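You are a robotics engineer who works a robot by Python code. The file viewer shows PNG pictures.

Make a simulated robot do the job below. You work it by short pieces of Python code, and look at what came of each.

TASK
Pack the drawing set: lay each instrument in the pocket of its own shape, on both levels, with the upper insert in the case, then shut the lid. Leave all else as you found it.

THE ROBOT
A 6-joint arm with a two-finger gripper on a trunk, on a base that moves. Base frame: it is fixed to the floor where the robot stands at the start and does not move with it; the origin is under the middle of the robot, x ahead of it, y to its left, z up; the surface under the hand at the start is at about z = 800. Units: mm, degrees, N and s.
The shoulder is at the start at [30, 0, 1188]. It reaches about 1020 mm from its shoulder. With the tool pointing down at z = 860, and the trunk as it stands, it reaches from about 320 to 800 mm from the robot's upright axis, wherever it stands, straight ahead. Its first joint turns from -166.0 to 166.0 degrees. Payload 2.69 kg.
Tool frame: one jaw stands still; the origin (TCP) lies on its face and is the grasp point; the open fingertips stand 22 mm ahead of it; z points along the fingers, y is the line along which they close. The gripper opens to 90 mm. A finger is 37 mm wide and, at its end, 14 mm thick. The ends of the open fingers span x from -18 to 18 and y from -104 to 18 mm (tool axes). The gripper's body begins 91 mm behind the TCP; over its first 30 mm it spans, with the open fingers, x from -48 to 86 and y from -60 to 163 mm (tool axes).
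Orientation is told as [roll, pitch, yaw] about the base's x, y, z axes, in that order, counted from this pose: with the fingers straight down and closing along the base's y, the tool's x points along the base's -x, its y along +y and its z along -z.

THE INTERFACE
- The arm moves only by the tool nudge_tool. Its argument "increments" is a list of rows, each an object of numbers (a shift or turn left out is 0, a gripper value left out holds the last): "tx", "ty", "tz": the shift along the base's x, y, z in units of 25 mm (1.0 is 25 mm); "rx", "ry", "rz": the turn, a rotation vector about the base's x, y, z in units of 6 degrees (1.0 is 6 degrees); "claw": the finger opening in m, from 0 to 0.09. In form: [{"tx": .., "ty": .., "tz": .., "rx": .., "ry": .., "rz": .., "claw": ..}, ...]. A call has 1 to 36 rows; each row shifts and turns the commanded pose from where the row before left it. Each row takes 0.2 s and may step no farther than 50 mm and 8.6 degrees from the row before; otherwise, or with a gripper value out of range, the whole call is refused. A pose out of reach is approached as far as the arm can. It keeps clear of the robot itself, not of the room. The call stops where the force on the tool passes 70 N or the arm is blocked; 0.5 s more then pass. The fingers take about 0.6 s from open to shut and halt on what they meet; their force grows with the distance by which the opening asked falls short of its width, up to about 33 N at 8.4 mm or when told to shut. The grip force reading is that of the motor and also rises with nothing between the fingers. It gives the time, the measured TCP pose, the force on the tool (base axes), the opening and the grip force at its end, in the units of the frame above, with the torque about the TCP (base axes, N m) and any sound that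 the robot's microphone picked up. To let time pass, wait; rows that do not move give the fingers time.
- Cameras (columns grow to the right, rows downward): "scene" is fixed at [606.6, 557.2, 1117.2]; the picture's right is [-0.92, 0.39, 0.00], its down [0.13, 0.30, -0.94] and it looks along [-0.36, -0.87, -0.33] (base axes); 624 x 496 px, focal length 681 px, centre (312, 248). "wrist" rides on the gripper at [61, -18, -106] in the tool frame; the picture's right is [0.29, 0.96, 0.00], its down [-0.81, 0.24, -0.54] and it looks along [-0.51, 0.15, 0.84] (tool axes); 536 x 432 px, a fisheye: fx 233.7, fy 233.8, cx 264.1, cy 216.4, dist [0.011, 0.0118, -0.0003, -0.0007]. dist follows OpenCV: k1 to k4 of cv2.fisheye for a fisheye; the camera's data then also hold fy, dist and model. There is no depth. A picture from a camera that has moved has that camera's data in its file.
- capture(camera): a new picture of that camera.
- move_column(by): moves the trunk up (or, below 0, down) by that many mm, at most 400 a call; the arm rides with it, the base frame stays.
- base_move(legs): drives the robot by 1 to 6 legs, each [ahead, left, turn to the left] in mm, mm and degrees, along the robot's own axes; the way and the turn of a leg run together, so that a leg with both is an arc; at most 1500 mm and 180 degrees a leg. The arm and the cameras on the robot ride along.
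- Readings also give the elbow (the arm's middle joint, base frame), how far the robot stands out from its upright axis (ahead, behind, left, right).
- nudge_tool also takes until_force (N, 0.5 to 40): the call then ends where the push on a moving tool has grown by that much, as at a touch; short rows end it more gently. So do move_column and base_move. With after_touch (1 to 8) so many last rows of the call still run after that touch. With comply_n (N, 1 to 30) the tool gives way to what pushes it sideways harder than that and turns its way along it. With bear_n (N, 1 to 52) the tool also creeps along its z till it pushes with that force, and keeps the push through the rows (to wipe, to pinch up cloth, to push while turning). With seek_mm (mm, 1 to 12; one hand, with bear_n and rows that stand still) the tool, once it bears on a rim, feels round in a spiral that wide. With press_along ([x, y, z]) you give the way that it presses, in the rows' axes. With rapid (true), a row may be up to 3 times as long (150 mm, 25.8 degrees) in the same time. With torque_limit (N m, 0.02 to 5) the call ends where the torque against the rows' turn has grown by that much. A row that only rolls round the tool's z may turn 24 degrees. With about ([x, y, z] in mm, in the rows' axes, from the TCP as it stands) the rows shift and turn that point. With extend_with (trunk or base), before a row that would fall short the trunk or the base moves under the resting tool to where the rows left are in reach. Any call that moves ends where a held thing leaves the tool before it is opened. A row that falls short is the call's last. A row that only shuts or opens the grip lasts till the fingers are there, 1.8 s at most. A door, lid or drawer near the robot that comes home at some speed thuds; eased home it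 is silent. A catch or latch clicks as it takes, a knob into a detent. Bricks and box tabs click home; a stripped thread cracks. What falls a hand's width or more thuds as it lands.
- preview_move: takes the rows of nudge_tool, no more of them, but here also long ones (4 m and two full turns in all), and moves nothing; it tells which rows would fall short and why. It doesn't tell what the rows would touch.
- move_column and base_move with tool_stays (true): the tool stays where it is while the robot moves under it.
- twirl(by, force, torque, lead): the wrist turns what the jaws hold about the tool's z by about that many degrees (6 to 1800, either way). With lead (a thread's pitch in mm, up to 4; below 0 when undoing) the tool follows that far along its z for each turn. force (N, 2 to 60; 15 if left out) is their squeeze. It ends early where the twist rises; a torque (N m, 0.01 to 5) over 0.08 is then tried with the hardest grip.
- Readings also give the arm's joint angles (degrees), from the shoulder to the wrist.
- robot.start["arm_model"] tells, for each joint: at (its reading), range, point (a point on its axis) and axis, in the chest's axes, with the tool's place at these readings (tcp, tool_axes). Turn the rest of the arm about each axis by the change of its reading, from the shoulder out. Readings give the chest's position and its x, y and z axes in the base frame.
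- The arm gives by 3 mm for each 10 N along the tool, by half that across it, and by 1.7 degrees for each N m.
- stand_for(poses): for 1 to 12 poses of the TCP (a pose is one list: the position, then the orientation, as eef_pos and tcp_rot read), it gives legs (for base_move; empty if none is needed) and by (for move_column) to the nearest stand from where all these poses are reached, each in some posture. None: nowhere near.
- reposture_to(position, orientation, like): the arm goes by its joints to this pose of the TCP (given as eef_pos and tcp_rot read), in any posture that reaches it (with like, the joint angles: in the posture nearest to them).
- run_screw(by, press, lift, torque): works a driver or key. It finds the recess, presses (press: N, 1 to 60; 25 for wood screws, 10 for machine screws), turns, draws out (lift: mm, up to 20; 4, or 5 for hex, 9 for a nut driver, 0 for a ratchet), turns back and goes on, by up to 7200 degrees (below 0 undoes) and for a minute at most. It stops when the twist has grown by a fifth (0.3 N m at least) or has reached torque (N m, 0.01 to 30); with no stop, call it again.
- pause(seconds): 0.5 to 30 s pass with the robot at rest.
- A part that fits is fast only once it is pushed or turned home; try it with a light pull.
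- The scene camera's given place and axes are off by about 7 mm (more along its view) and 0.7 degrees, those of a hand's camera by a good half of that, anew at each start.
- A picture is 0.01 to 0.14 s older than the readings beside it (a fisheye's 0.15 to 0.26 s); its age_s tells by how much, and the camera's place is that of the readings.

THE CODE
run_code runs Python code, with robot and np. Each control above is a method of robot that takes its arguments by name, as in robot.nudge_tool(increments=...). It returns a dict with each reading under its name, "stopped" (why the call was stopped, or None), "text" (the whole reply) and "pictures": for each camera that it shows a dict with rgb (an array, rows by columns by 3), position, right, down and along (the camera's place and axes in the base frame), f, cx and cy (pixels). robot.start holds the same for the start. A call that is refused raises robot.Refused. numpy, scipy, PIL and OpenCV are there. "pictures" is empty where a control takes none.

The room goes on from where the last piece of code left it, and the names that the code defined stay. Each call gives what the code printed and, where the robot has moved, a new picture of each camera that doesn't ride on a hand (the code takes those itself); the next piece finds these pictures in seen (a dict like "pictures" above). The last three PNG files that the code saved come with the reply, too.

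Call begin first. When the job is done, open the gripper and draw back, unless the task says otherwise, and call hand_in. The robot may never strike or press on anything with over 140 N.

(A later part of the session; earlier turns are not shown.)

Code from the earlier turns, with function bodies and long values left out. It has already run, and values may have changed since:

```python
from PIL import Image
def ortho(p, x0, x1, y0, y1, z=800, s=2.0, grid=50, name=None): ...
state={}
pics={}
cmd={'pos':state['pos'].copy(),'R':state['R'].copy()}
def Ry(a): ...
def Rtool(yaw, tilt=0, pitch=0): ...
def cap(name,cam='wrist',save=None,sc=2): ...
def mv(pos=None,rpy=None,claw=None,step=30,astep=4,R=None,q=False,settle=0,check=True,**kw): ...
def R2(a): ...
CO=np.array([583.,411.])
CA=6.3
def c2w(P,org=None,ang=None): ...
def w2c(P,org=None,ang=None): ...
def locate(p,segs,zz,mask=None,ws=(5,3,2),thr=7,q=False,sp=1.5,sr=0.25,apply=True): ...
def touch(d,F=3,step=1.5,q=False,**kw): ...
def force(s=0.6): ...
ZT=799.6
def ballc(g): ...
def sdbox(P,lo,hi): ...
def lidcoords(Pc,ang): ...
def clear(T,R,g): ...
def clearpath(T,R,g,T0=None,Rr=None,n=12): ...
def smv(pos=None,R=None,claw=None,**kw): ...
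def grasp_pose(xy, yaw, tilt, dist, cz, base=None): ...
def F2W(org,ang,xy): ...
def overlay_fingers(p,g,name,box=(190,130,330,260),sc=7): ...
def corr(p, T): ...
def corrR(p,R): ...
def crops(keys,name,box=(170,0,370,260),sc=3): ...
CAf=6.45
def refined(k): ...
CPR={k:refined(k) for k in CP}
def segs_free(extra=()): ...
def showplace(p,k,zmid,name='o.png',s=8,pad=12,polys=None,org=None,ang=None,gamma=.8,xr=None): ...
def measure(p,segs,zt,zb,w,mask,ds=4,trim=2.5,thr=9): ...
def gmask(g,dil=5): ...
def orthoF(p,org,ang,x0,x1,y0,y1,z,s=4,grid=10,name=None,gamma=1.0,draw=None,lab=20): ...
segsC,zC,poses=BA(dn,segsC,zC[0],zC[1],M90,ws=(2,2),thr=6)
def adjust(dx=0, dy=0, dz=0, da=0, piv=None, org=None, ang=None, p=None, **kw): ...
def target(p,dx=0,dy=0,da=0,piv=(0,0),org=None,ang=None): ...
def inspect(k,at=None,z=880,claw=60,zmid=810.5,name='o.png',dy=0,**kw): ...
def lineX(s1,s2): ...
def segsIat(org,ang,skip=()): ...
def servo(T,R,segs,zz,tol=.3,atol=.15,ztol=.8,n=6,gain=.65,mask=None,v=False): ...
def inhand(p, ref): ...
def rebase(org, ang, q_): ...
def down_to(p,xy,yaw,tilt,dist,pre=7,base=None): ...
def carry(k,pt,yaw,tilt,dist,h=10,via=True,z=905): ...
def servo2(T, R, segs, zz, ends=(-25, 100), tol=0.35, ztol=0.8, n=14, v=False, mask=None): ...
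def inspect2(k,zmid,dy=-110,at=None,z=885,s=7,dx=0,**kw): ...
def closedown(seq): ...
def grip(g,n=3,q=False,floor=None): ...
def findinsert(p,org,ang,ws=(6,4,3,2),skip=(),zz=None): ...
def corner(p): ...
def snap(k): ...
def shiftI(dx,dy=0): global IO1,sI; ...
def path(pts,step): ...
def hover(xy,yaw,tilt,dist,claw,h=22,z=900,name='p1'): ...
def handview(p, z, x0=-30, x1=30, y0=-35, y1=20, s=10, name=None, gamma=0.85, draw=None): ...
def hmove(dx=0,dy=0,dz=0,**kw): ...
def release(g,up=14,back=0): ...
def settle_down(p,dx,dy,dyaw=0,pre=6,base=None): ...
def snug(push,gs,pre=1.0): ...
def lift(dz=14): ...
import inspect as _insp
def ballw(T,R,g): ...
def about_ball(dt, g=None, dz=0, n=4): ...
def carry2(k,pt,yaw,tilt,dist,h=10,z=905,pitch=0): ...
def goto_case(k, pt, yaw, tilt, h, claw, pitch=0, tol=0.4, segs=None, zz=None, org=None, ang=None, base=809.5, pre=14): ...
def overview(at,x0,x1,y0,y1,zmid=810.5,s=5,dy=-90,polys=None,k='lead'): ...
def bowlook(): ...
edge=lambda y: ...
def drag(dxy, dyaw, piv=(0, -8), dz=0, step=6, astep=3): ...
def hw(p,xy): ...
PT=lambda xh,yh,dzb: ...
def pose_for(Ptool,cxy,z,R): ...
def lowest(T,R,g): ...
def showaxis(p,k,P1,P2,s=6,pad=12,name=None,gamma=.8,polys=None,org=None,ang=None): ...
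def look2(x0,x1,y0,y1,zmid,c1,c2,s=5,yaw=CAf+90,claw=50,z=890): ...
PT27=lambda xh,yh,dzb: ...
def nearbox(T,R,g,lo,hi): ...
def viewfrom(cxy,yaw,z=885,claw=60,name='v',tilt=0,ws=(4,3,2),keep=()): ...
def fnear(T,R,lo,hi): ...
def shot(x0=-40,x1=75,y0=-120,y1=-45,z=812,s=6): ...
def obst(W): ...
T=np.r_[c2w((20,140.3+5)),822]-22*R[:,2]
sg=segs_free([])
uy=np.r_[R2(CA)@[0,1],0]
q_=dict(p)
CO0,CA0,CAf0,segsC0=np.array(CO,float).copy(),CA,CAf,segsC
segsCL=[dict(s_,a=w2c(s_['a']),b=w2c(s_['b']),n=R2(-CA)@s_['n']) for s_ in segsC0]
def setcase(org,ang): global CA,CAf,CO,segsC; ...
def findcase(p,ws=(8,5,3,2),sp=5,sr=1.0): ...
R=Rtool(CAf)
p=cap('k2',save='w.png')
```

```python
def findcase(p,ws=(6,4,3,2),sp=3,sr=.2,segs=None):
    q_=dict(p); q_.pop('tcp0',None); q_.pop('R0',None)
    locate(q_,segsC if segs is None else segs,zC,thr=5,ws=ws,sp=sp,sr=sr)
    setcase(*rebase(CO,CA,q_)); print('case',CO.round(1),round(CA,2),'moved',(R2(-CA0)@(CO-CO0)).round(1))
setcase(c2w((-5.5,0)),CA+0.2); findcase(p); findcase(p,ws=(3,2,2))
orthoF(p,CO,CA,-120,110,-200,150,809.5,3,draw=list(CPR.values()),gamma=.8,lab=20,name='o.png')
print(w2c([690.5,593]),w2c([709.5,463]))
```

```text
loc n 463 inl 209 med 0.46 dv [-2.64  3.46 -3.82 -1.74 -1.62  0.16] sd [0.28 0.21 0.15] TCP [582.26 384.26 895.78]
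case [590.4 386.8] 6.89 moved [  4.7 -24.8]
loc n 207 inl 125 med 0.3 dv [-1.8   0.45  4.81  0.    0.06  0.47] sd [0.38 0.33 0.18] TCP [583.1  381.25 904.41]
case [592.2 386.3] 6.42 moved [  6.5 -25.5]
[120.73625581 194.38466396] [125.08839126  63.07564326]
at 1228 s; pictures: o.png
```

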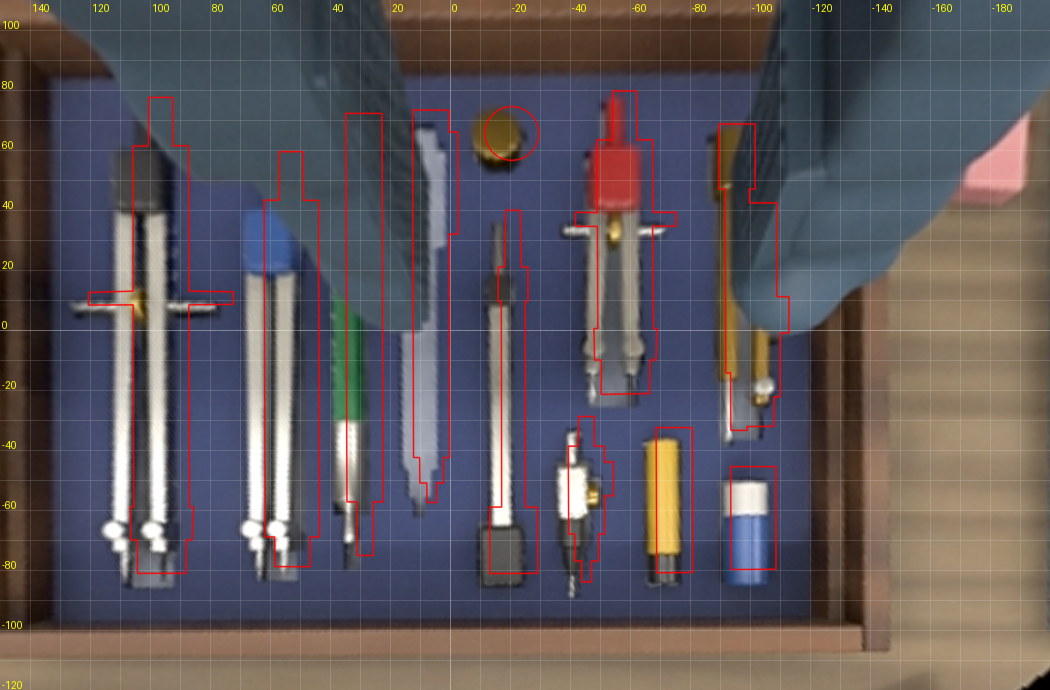

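```python
setcase((587.9,390.7),6.35)
def findcase(p,ws=(3,2,2),sp=1.5,sr=.12):
    q_=dict(p); q_.pop('tcp0',None); q_.pop('R0',None)
    locate(q_,segs_free([]),zC,thr=5,ws=ws,sp=sp,sr=sr)
    setcase(*rebase(CO,CA,q_)); print('case',CO.round(1),round(CA,2),'moved',(R2(-CA0)@(CO-CO0)).round(1))
findcase(p)
orthoF(p,CO,CA,-120,110,-200,150,809.5,3,draw=list(CPR.values()),gamma=.8,lab=20,name='o.png')
print(w2c([690.5,593]),w2c([709.5,463]))
```

```text
loc n 70 inl 63 med 0.1 dv [-0.1   0.44  0.03  0.03  0.01 -0.21] sd [0.86 0.33 1.07] TCP [584.8  381.24 899.63]
case [588.  390.3] 6.56 moved [  2.7 -21.1]
[125.01325162 189.69305786] [129.04656123  58.37385738]
at 1228 s; pictures: o.png
```

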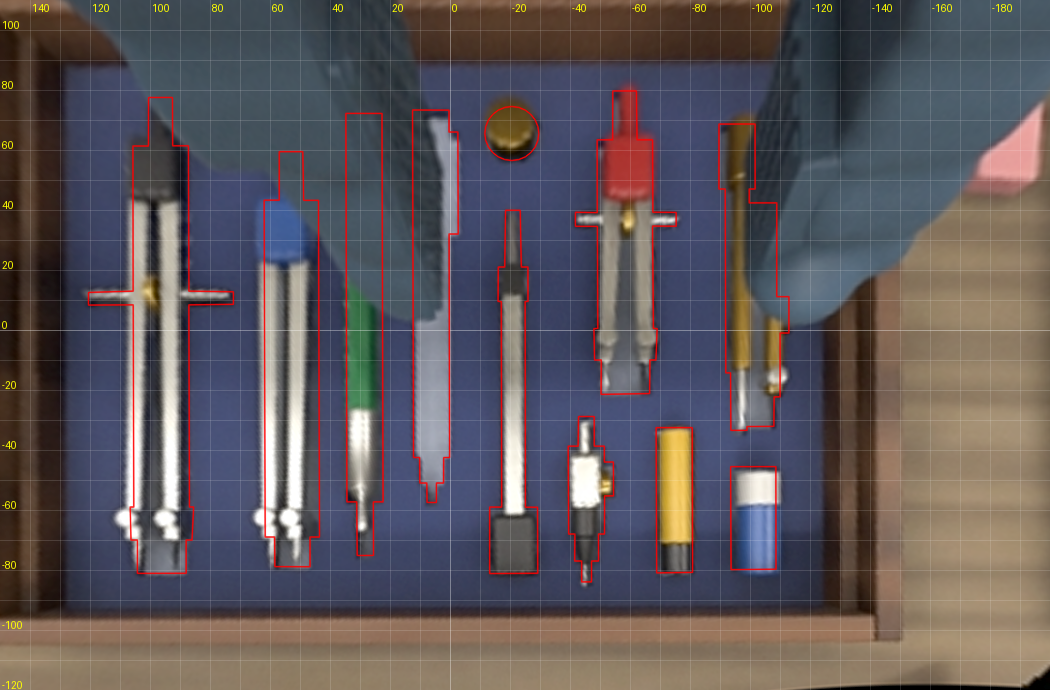

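```python
R=Rtool(CAf); T=np.r_[c2w((20,140.3+6)),822]-22*R[:,2]
smv(T+[0,0,45],R,claw=0,q=True); mv(T+[0,0,13],settle=1,step=8,q=True); r=touch([0,0,-12],3,2)
r=touch(-uy*26,18,1.5); f_=force(); print(f_,w2c(state['pos']))
mv(cmd['pos']+uy*6,q=True,step=2,settle=1,check=False); mv(cmd['pos']+[0,0,45],q=True,check=False,settle=1)
setcase(CO-uy[:2]*18,CA)
smv([590,385,900],R,claw=60,settle=2,q=True)
p=cap('k2',save='w.png')
orthoF(p,CO,CA,-120,110,-200,150,809.5,3,draw=list(CPR.values()),gamma=.8,lab=20,name='o.png')
```

```text
touch [588.1, 539.5, 846.5] [0.0, 0.1, 6.3] F [0.7, -0.2, 0.7] gap 0.0 stopped 
touch [591.8, 516.5, 847.9] [0.2, 0.2, 6.5] F [-1.3, 8.3, 1.5] gap 0.0 stopped 
(array([-1.1,  6.5,  1.8]), array([ 0.13, -0.04,  0.09])) [ 18.22444908 124.96214058]
at 1240 s; pictures: scene, w.png, o.png
```

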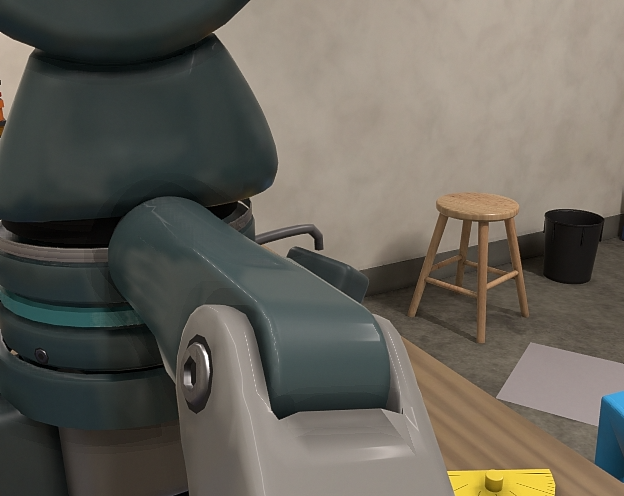

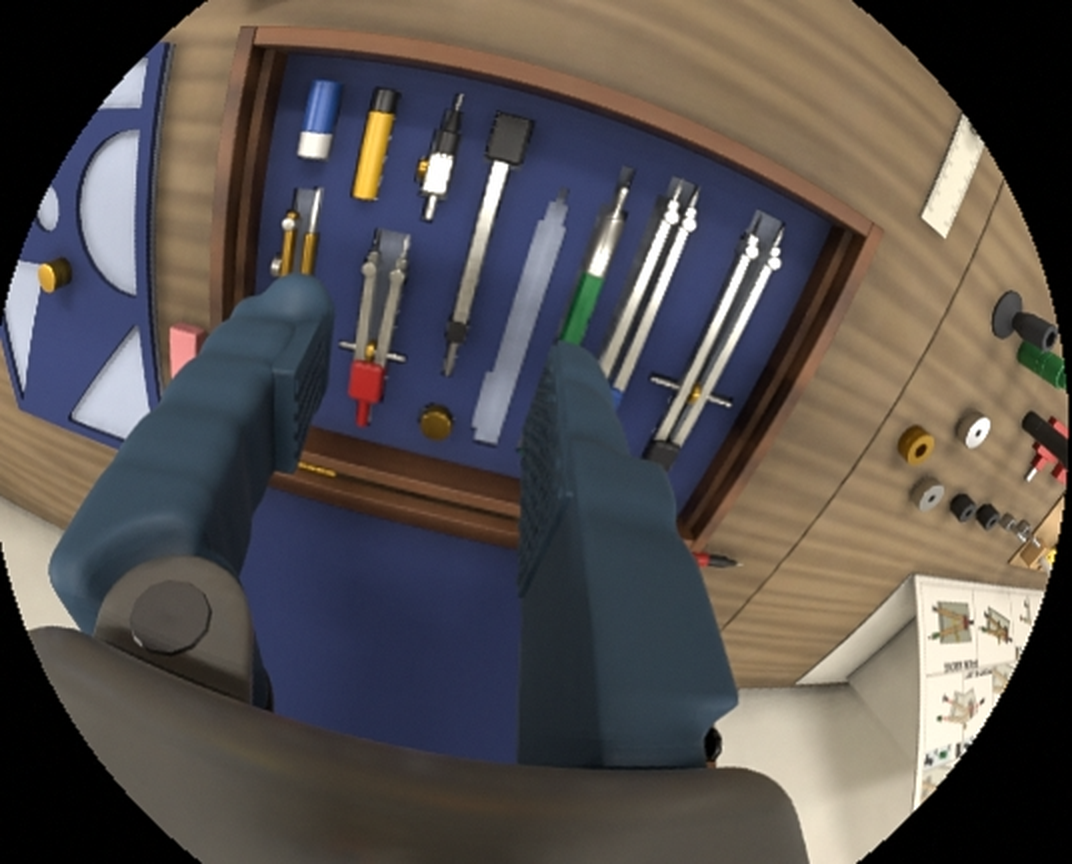

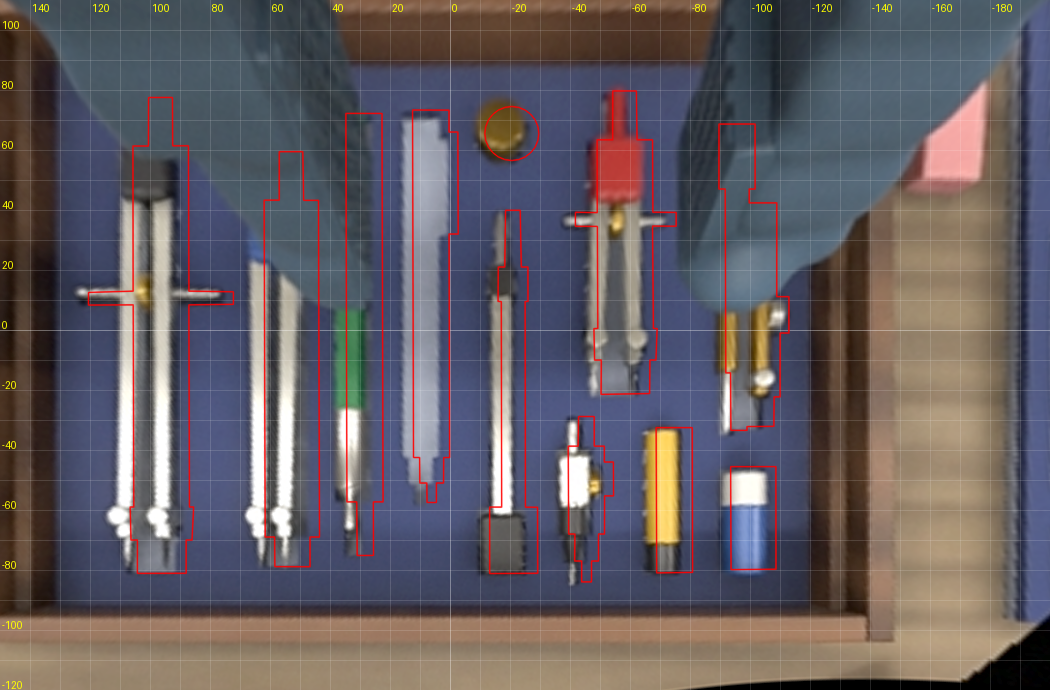

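```python
setcase(c2w((-0.2,3.7)),CA-0.15); findcase(p)
tipw=np.array([690.5,593.]); rearw=np.array([709.5,463.]); u=(rearw-tipw)/np.linalg.norm(rearw-tipw); pyaw=np.degrees(np.arctan2(u[1],u[0])); print(w2c(tipw),pyaw)
G=tipw+u*16; T,R=grasp_pose(G,pyaw,35,8,24); print(w2c(G),clearpath(T,R,0,T0=T+[0,0,-23],Rr=R,n=3))
smv([520,560,930],Rtool(CAf),claw=0,q=True); smv([580,640,920],Rtool(-45,20),q=True); smv([660,630,890],R,q=True)
smv(T+[0,12,20],R,q=True,step=12); smv(T,R,settle=2,step=8)
p=cap('p1',save='w.png'); handview(p,804.6,-40,130,-45,25,6,name='hv.png')
```

```text
loc n 112 inl 109 med 0.11 dv [ 0.32 -0.67  0.18  0.48 -0.01  0.04] sd [0.74 0.46 0.95] TCP [587.72 385.73 902.28]
case [589.  376.7] 6.37 moved [  2.2 -34.7]
[124.87647816 203.70175723] -81.68487424320811
[125.41990752 187.7109885 ] ({'lid': 12.0, 'left': 24.1}, {'table': 1.0})
t 1250.6 pos [686.1, 578.3, 845.1] rot [34.7, -0.3, -82.0] err [-2.1  1.8  3.5] [-0.3  0.3 -0.3] F [-0.4, -0.6, -0.4] gap 0.4 grip 25.1 J [-10.4, 16.6, 103.8] stopped None
at 1251 s; pictures: scene, w.png, hv.png
```

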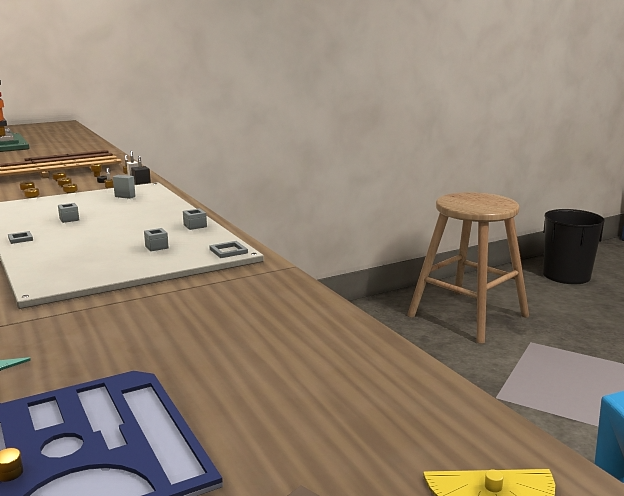

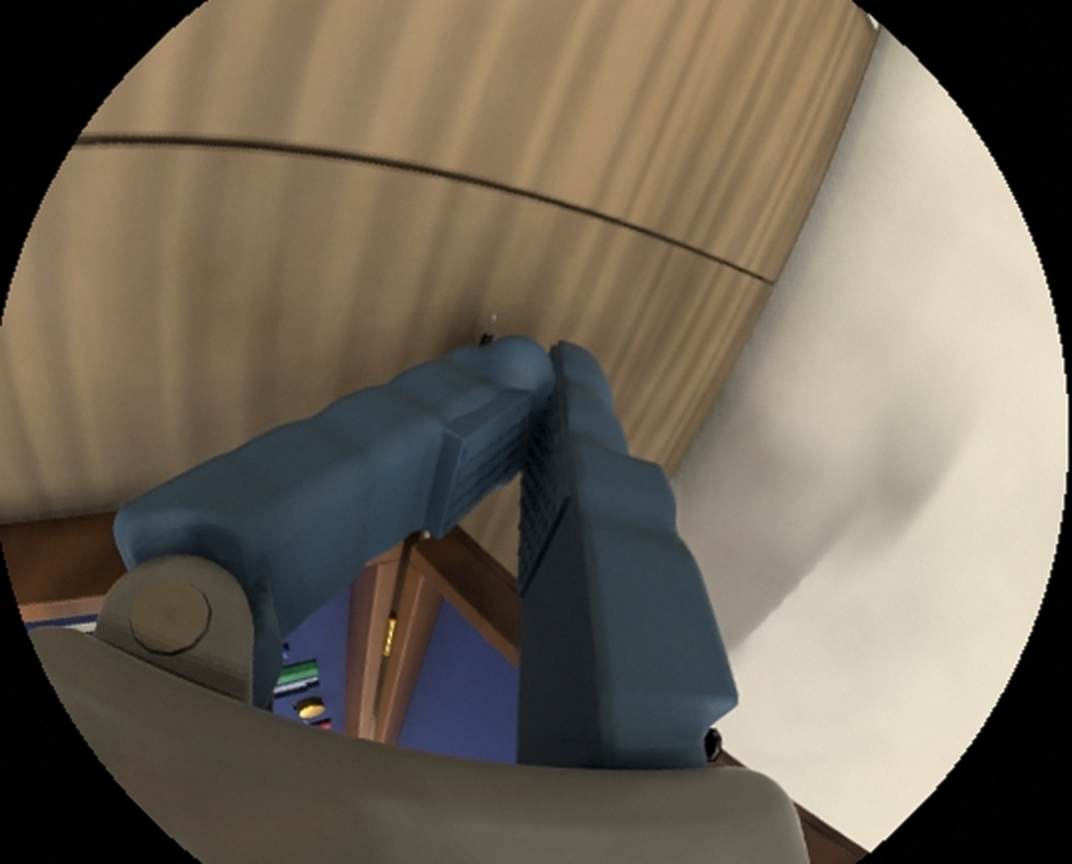

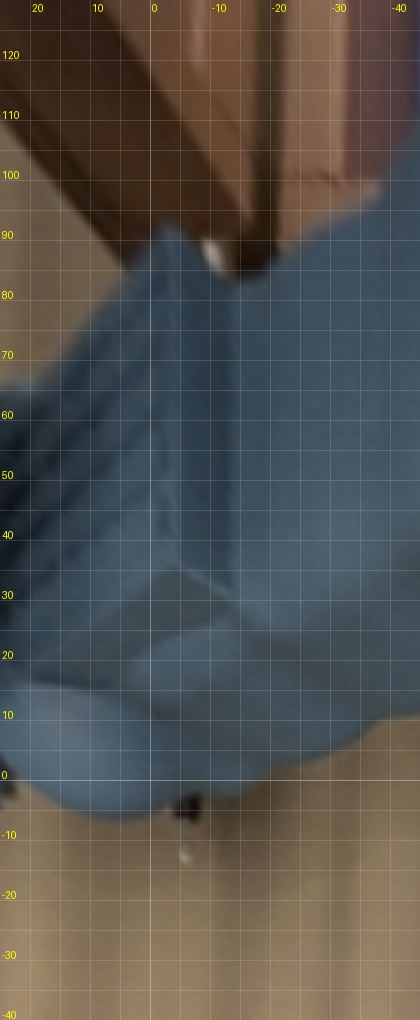

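```python
hmove(dx=4,dy=1.8,dz=-12,step=5); r=touch([0,0,-16],3,1.2); hmove(dz=-.8); print(force())
p=cap('d1'); ims=[handview(p,804.6,-50,100,-35,20,5)]; print(p['tcp'][2]+22*p['R'][2,2]-ZT)
drag(-u*25,0,step=2.5); p=cap('d1',save='w.png'); ims.append(handview(p,804.6,-50,100,-35,20,5))
Image.fromarray(np.hstack(ims)).save('hv.png')
```

```text
touch [690.4, 573.2, 818.5] [34.7, -0.2, -82.0] F [-1.2, 1.2, 1.5] gap 0.4 stopped stopped in row 14: the force on the tool
(array([1.6, 2.9, 3.3]), array([ 0.1 , -0.03, -0.01]))
0.8787648178428071
drag [684.2, 598.8, 817.8] [34.7, -0.2, -82.0] F [-1.5, -4.3, 4.1] J [-16.5, 14.4, 111.5]
at 1259 s; pictures: scene, w.png, hv.png
```

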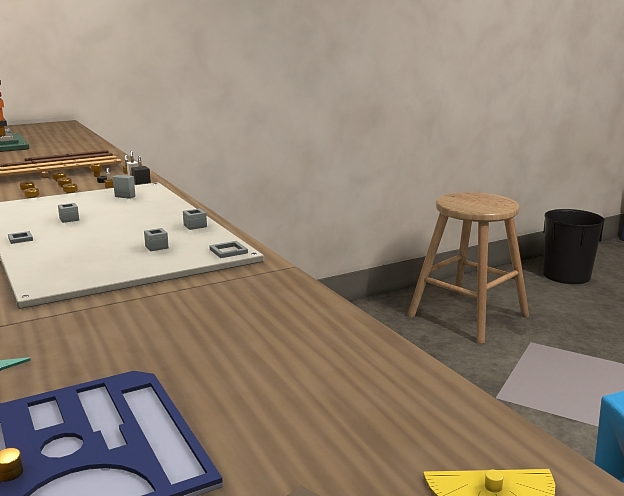

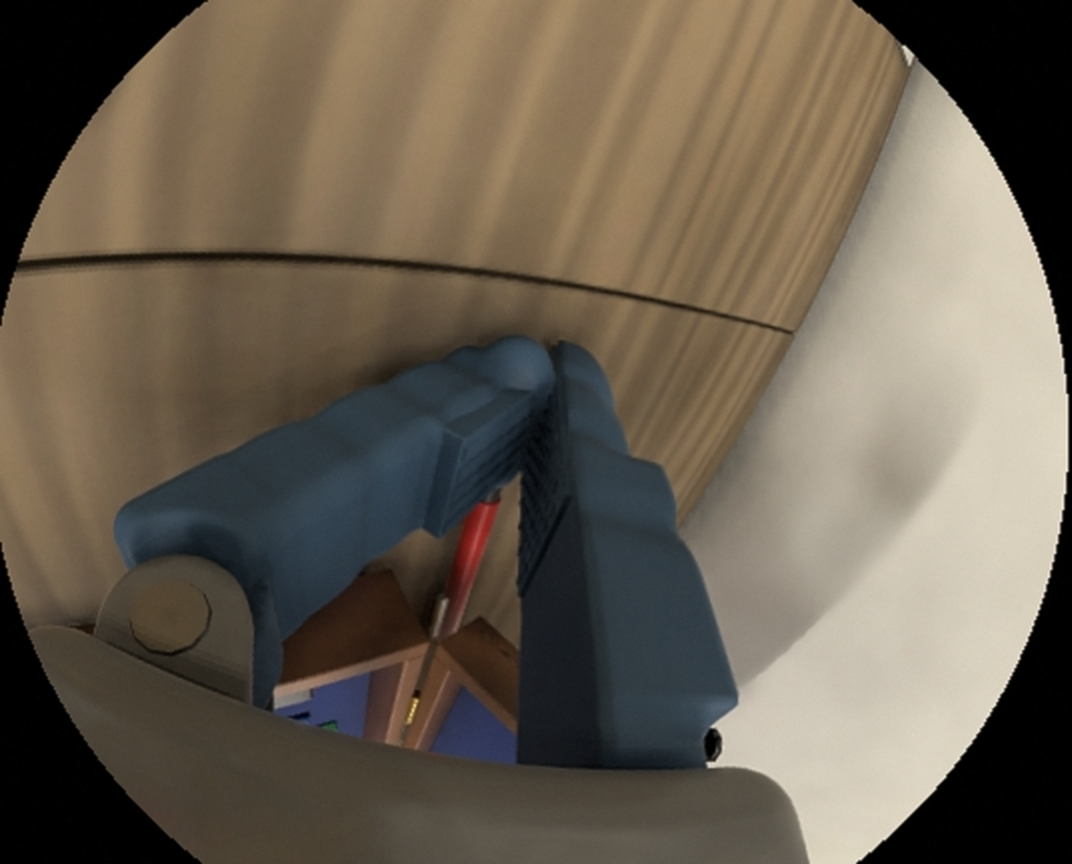

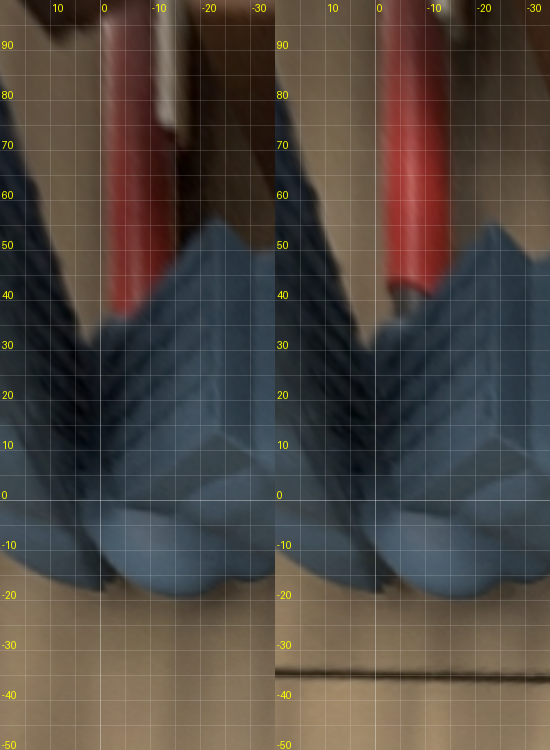

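```python
p=pics['d1']; red0=hw(p,(41.5,-7.3)); print(w2c(red0))
hmove(dz=5,step=2)
G=red0+u*(-2); R=Rtool(pyaw,38,-2); T=np.r_[G+R2(pyaw)@[0,8.3],ZT+7]-22*R[:,2]
print(w2c(G),clearpath(T+[0,0,-5],R,0,T0=T,Rr=R,n=2))
mv(corr(p,T),R=corrR(p,R),q=True,step=4,astep=2,settle=2,until_force=4)
print(state['r']['stopped'])
r=touch([0,0,-9],3,1.0); hmove(dz=-.6); print(force())
p=cap('d1'); ims=[handview(p,804.6,-50,100,-35,20,5)]; print(p['tcp'][2]+22*p['R'][2,2]-ZT)
drag(-u*22,0,step=2.5); p=cap('d1',save='w.png'); ims.append(handview(p,804.6,-50,100,-35,20,5))
Image.fromarray(np.hstack(ims)).save('hv.png')
```

```text
[125.66394468 168.76722555]
[125.59601601 170.76607164] ({'lid': 0.4, 'left': 20.2}, {'lid': 9.0, 'back': 10.5, 'left': 9.8, 'table': -0.2})
stopped in row 11: the force on the tool changed by as much as was asked; the commanded pose now lies on the row's line, as far along as the tool got
touch [691.8, 564.2, 820.0] [37.6, -2.7, -81.2] F [0.2, -0.3, 1.6] gap 0.4 stopped stopped in row 7: the force on the tool 
(array([0.6, 0.4, 1.5]), array([-0.05, -0.01,  0.03]))
1.3305938879776704
drag [685.6, 585.6, 819.2] [37.8, -2.2, -81.1] F [-0.5, 0.1, 0.1] J [-28.5, 10.2, 120.7]
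at 1268 s; pictures: scene, w.png, hv.png
```

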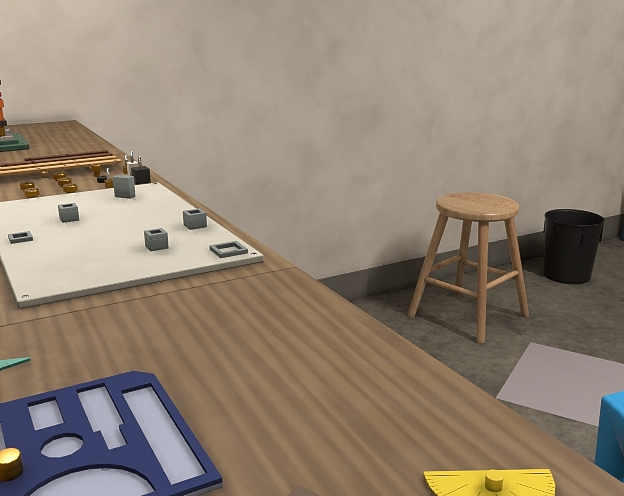

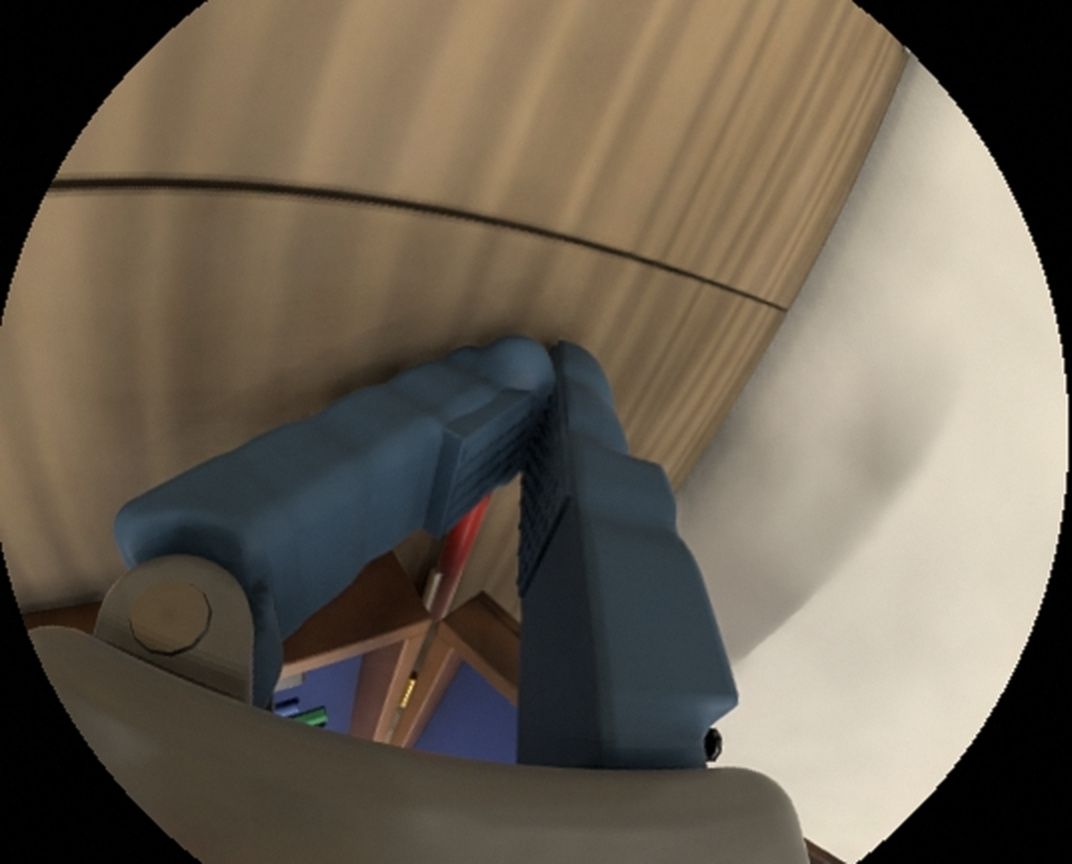

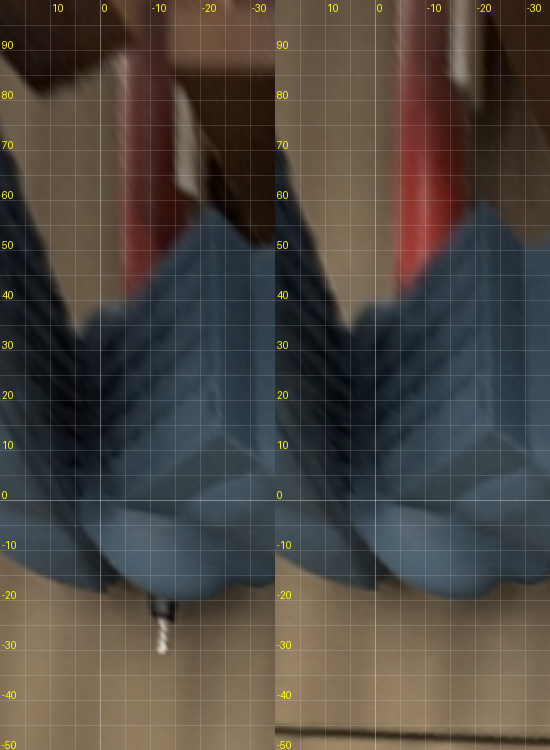

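```python
hmove(dz=8,dx=-12,step=4); smv(cmd['pos']+[-30,15,45],Rtool(-70,15),claw=40,q=True,step=12)
smv([640,640,880],Rtool(-75,0),settle=2,q=True)
p=cap('r2',save='w.png')
ortho(p,640,760,450,640,804.6,5,name='o.png',grid=10)
```

```text
Traceback (most recent call last):
  File "code190", line 1, in <module>
    hmove(dz=8,dx=-12,step=4); smv(cmd['pos']+[-30,15,45],Rtool(-70,15),claw=40,q=True,step=12)
                               ~~~^^^^^^^^^^^^^^^^^^^^^^^^^^^^^^^^^^^^^^^^^^^^^^^^^^^^^^^^^^^^^
  File "code29", line 44, in smv
    if (b and min(b.values())<8) or (f and min(f.values())<3): raise Short('clearance %s %s'%(b,f))
                                                               ^^^^^^^^^^^^^^^^^^^^^^^^^^^^^^^^^^^^
Short: clearance {} {'table': -18.4}
at 1269 s; pictures: scene
```

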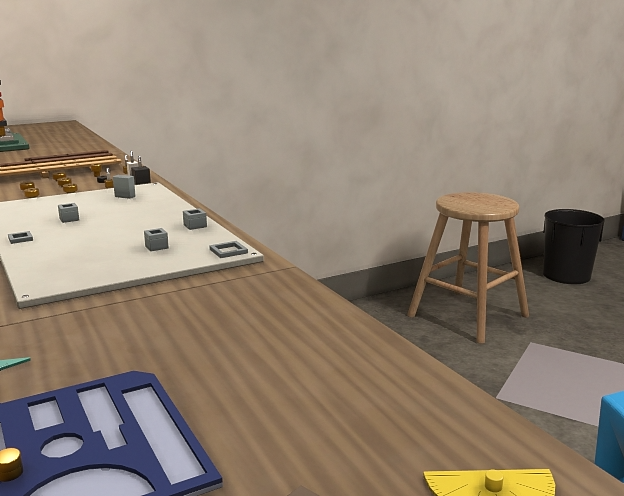

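```python
smv(cmd['pos']+[-20,15,45],Rtool(-75,15),q=True,step=12)
smv([650,625,880],Rtool(-80,8),claw=50,settle=2,q=True)
p=cap('r2',save='w.png')
ortho(p,640,760,450,640,804.6,5,name='o.png',grid=10)
```

```text
at 1272 s; pictures: scene, w.png, o.png
```

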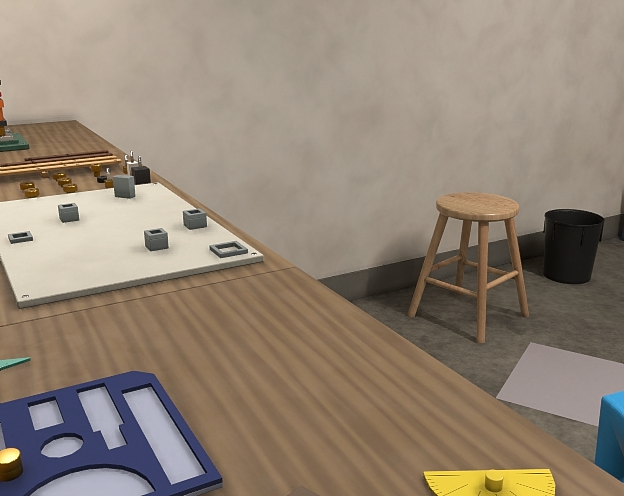

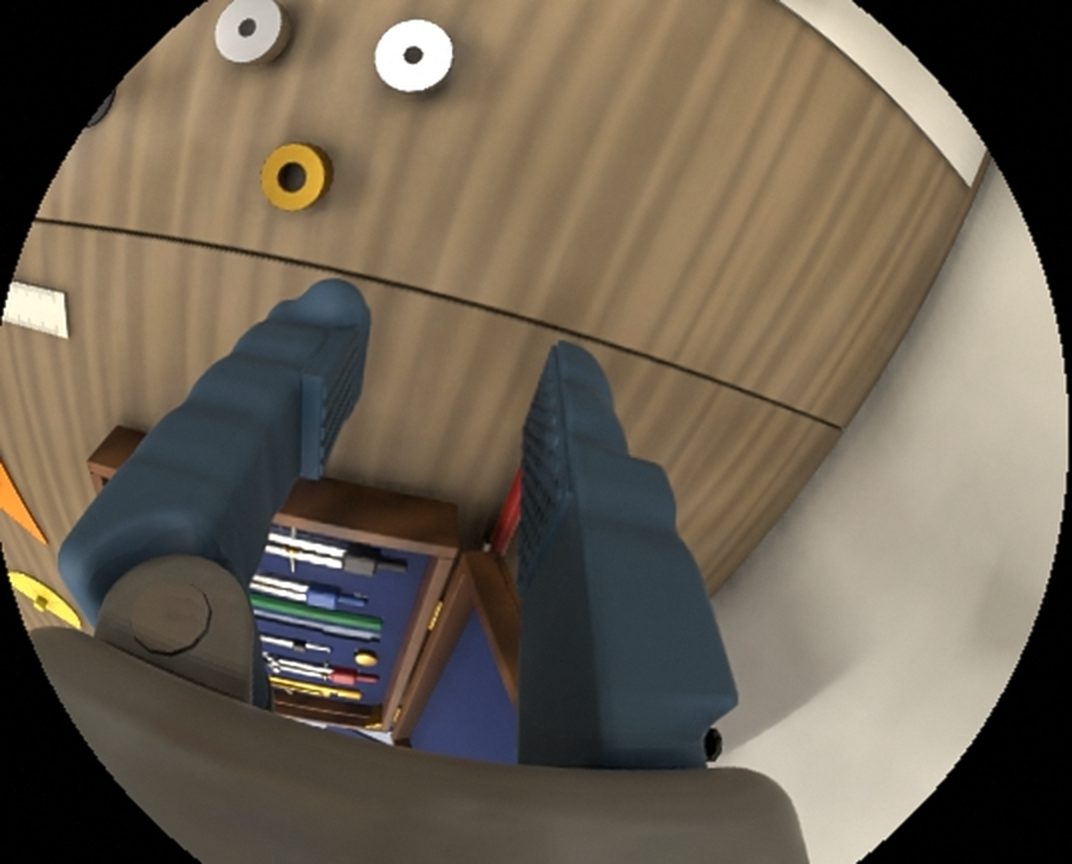

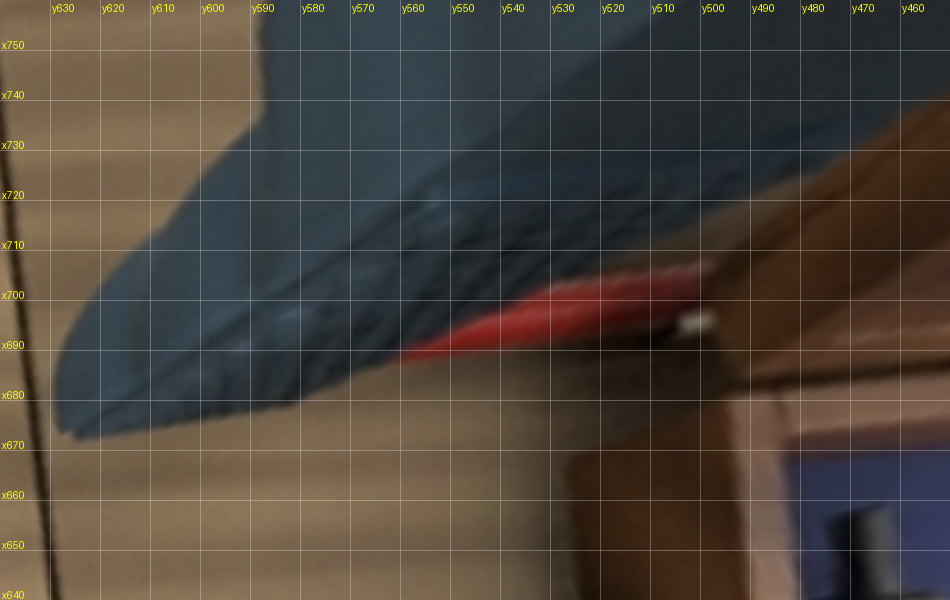

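```python
smv([580,600,900],Rtool(-30),claw=0,q=True)
R=Rtool(CAf); T=np.r_[c2w((20,140.3+7)),822]-22*R[:,2]
smv(T+[0,0,45],R,q=True); mv(T+[0,0,13],settle=1,step=8,q=True); r=touch([0,0,-12],3,2)
r=touch(-uy*12,4,1.2); P1=state['pos'].copy(); print(w2c(P1))
r=touch(-uy*13.5,18,1.5); f_=force(); print(f_,w2c(state['pos']))
mv(cmd['pos']+uy*6,q=True,step=2,settle=1,check=False); mv(cmd['pos']+[0,0,45],q=True,check=False,settle=1)
setcase(CO-uy[:2]*12,CA)
smv([590,375,900],R,claw=60,settle=2,q=True)
p=cap('k2',save='w.png')
orthoF(p,CO,CA,-120,110,-200,150,809.5,3,draw=list(CPR.values()),gamma=.8,lab=20,name='o.png')
```

```text
touch [591.2, 524.3, 845.0] [0.1, 0.1, 5.9] F [-0.6, 1.4, 0.4] gap 0.0 stopped 
touch [592.7, 515.9, 845.0] [0.1, 0.0, 5.9] F [0.7, 2.0, -0.3] gap 0.0 stopped stopped in row 10: the force on the tool
[ 19.1275936  137.92620392]
touch [595.8, 506.3, 844.3] [0.5, -0.1, 6.1] F [-0.3, 8.3, 1.1] gap 0.0 stopped 
(array([-0.6,  8. ,  1.3]), array([0.07, 0.01, 0.01])) [ 21.14356593 128.04157669]
at 1289 s; pictures: scene, w.png, o.png
```

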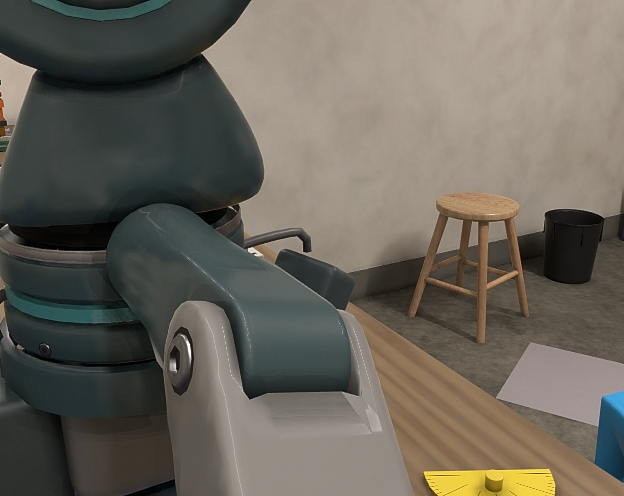

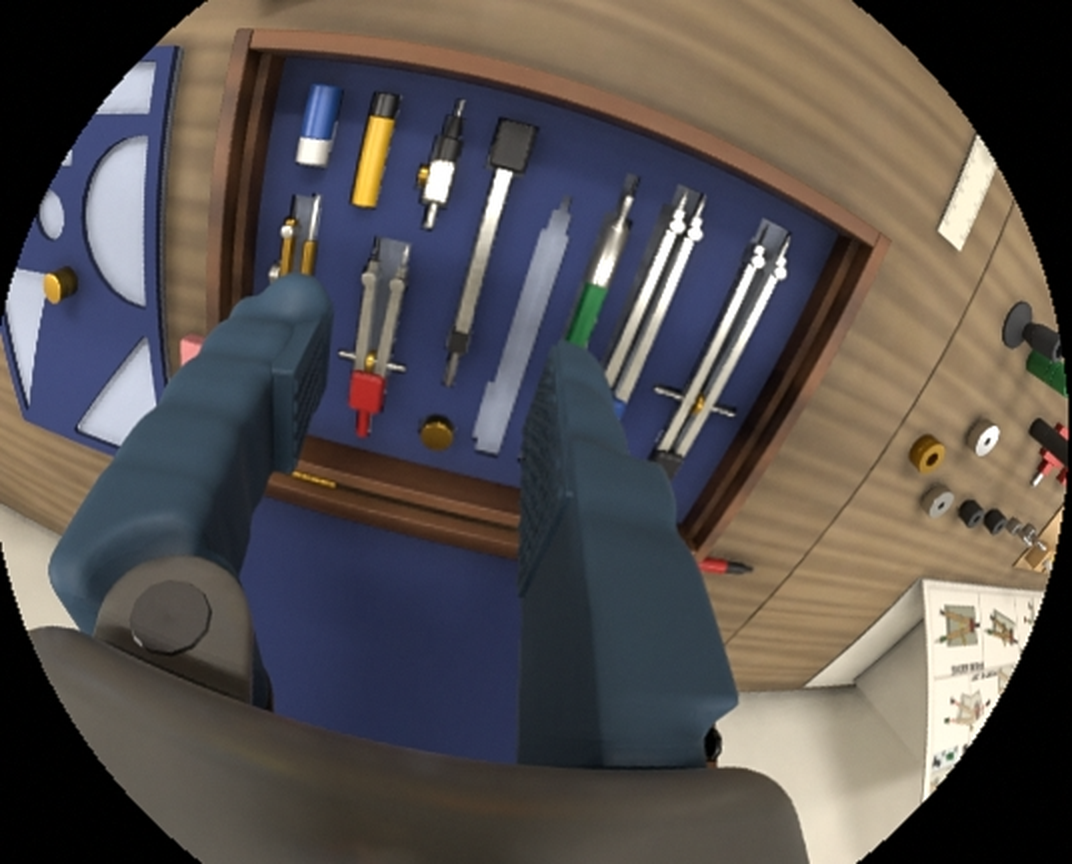

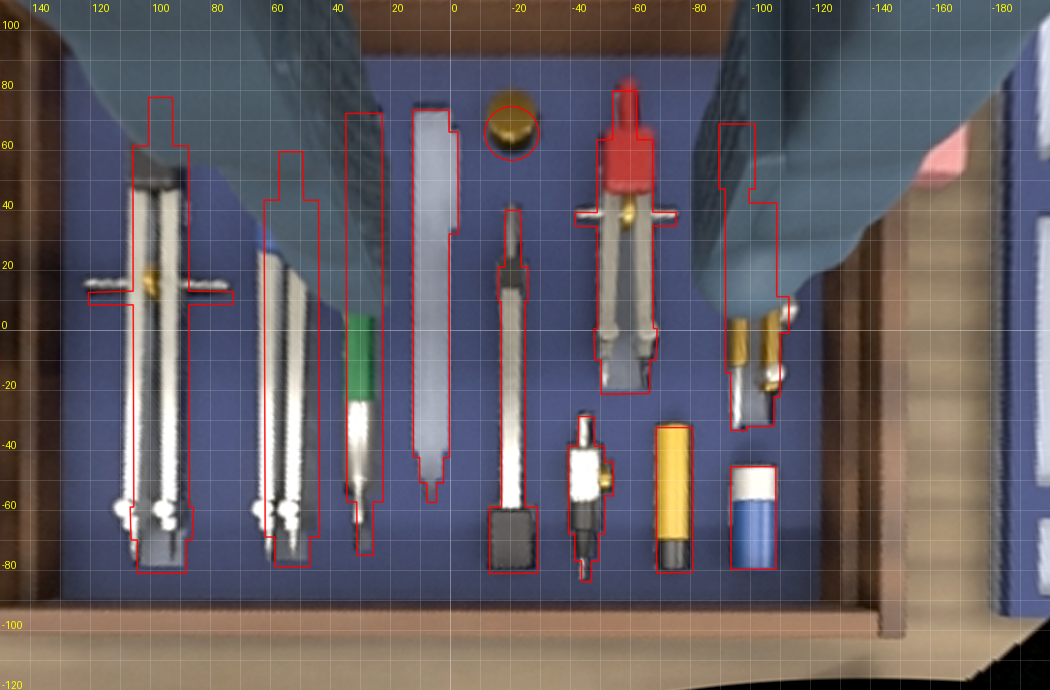

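```python
setcase(c2w((2,0)),CA-0.4); findcase(p)
print('red barrel starts',w2c(red0))
G=red0+u*(-2); T,R=grasp_pose(G,pyaw,37,8.3,22); print(w2c(G),clearpath(T,R,0,T0=T+[0,0,-21],Rr=R,n=3))
smv([520,560,930],Rtool(CAf),claw=0,q=True); smv([580,640,920],Rtool(-45,20),q=True); smv([660,630,890],R,q=True)
Ta=T+np.r_[-u*62,0]
smv(Ta+[0,0,15],R,q=True,step=12); mv(Ta+[0,0,-12],q=True,step=6,settle=1); r=touch([0,0,-14],3,1.2); ztab=cmd['pos'][2]; print('table touch cmd z',ztab,'model',ZT+22*np.cos(np.radians(37)))
hmove(dz=14); p=cap('p1',save='w.png'); handview(p,804.6+(p['tcp'][2]-(ZT+22*np.cos(np.radians(37))+14)),-10,130,-45,25,6,name='hv.png')
```

```text
loc n 108 inl 104 med 0.11 dv [-0.08 -0.28 -0.61  0.07  0.02 -0.01] sd [0.81 0.31 1.01] TCP [587.62 372.82 897.99]
case [592.4 365.3] 5.97 moved [  4.3 -46.5]
red barrel starts [122.31643758 181.34405677]
[122.23473425 183.34238721] ({'lid': 7.6, 'left': 20.1}, {'table': 0.0})
touch [679.3, 622.7, 817.7] [36.8, 0.3, -81.7] F [0.8, 0.2, 2.0] gap 0.0 stopped stopped in row 10: the force on the tool
table touch cmd z 817.7 model 817.1699812210404
at 1302 s; pictures: scene, w.png, hv.png
```

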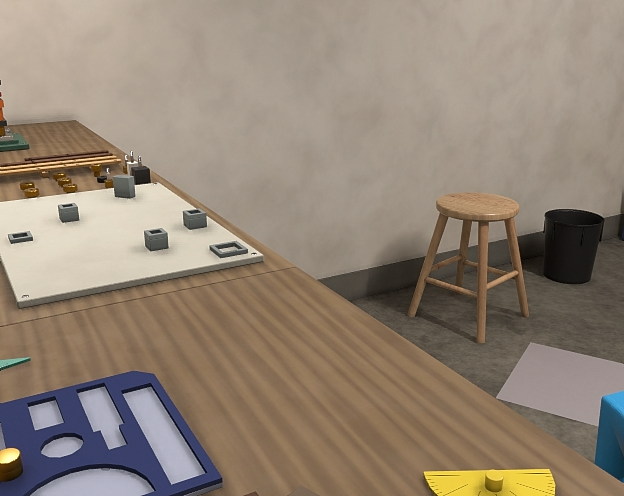

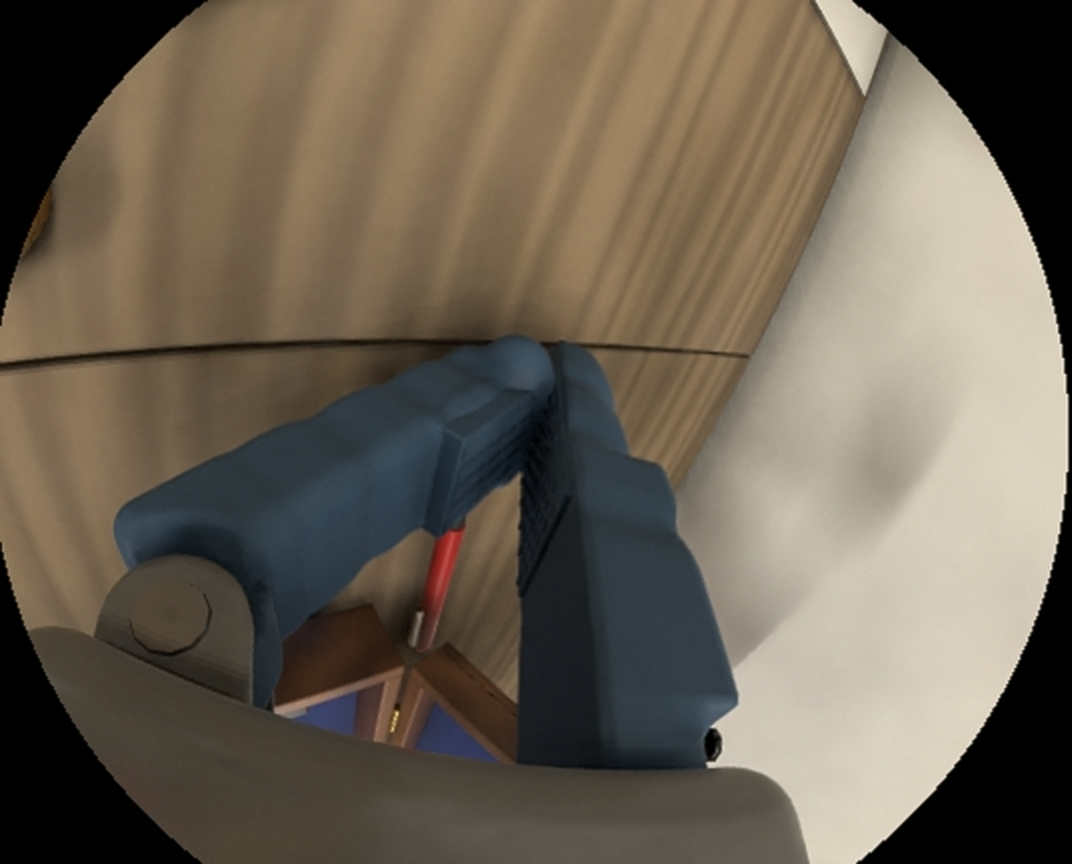

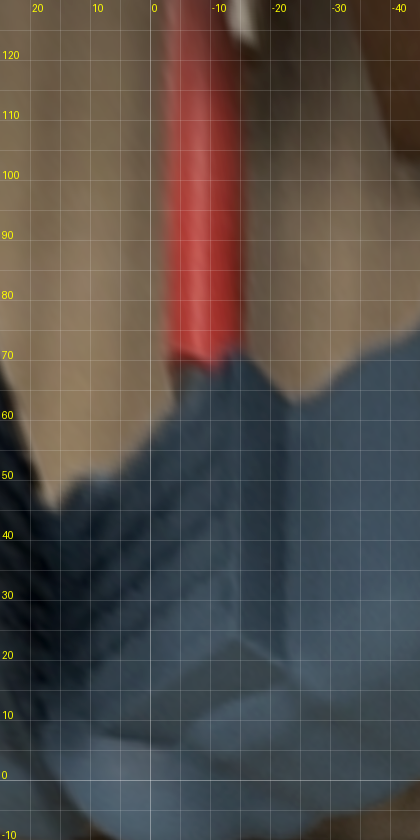

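```python
r=touch(np.r_[u*64,0],4,4); hmove(dz=-6)
r=touch([0,0,-10],3,1.0); print('above table touch',cmd['pos'][2]-ztab); hmove(dz=-1.0); print(force())
p=cap('d1'); ims=[handview(p,804.6,-50,100,-35,20,5)]
drag(-u*20,0,step=2.5); p=cap('d1',save='w.png'); ims.append(handview(p,804.6,-50,100,-35,20,5))
Image.fromarray(np.hstack(ims)).save('hv.png')
```

```text
touch [690.3, 562.1, 831.8] [36.9, -0.3, -81.7] F [1.1, 2.1, -0.5] gap 0.0 stopped stopped in row 16: the force on the tool
touch [688.9, 560.5, 818.0] [37.2, -0.6, -81.4] F [-0.4, 2.1, 1.1] gap 0.0 stopped stopped in row 10: the force on the tool
above table touch 0.2999999999999545
(array([-1.3,  1.8,  0.9]), array([-0.35, -0.17,  0.04]))
drag [686.7, 580.2, 819.6] [37.1, 0.4, -81.8] F [0.1, -0.8, 1.3] J [-14.2, 10.0, 107.9]
at 1313 s; pictures: scene, w.png, hv.png
```

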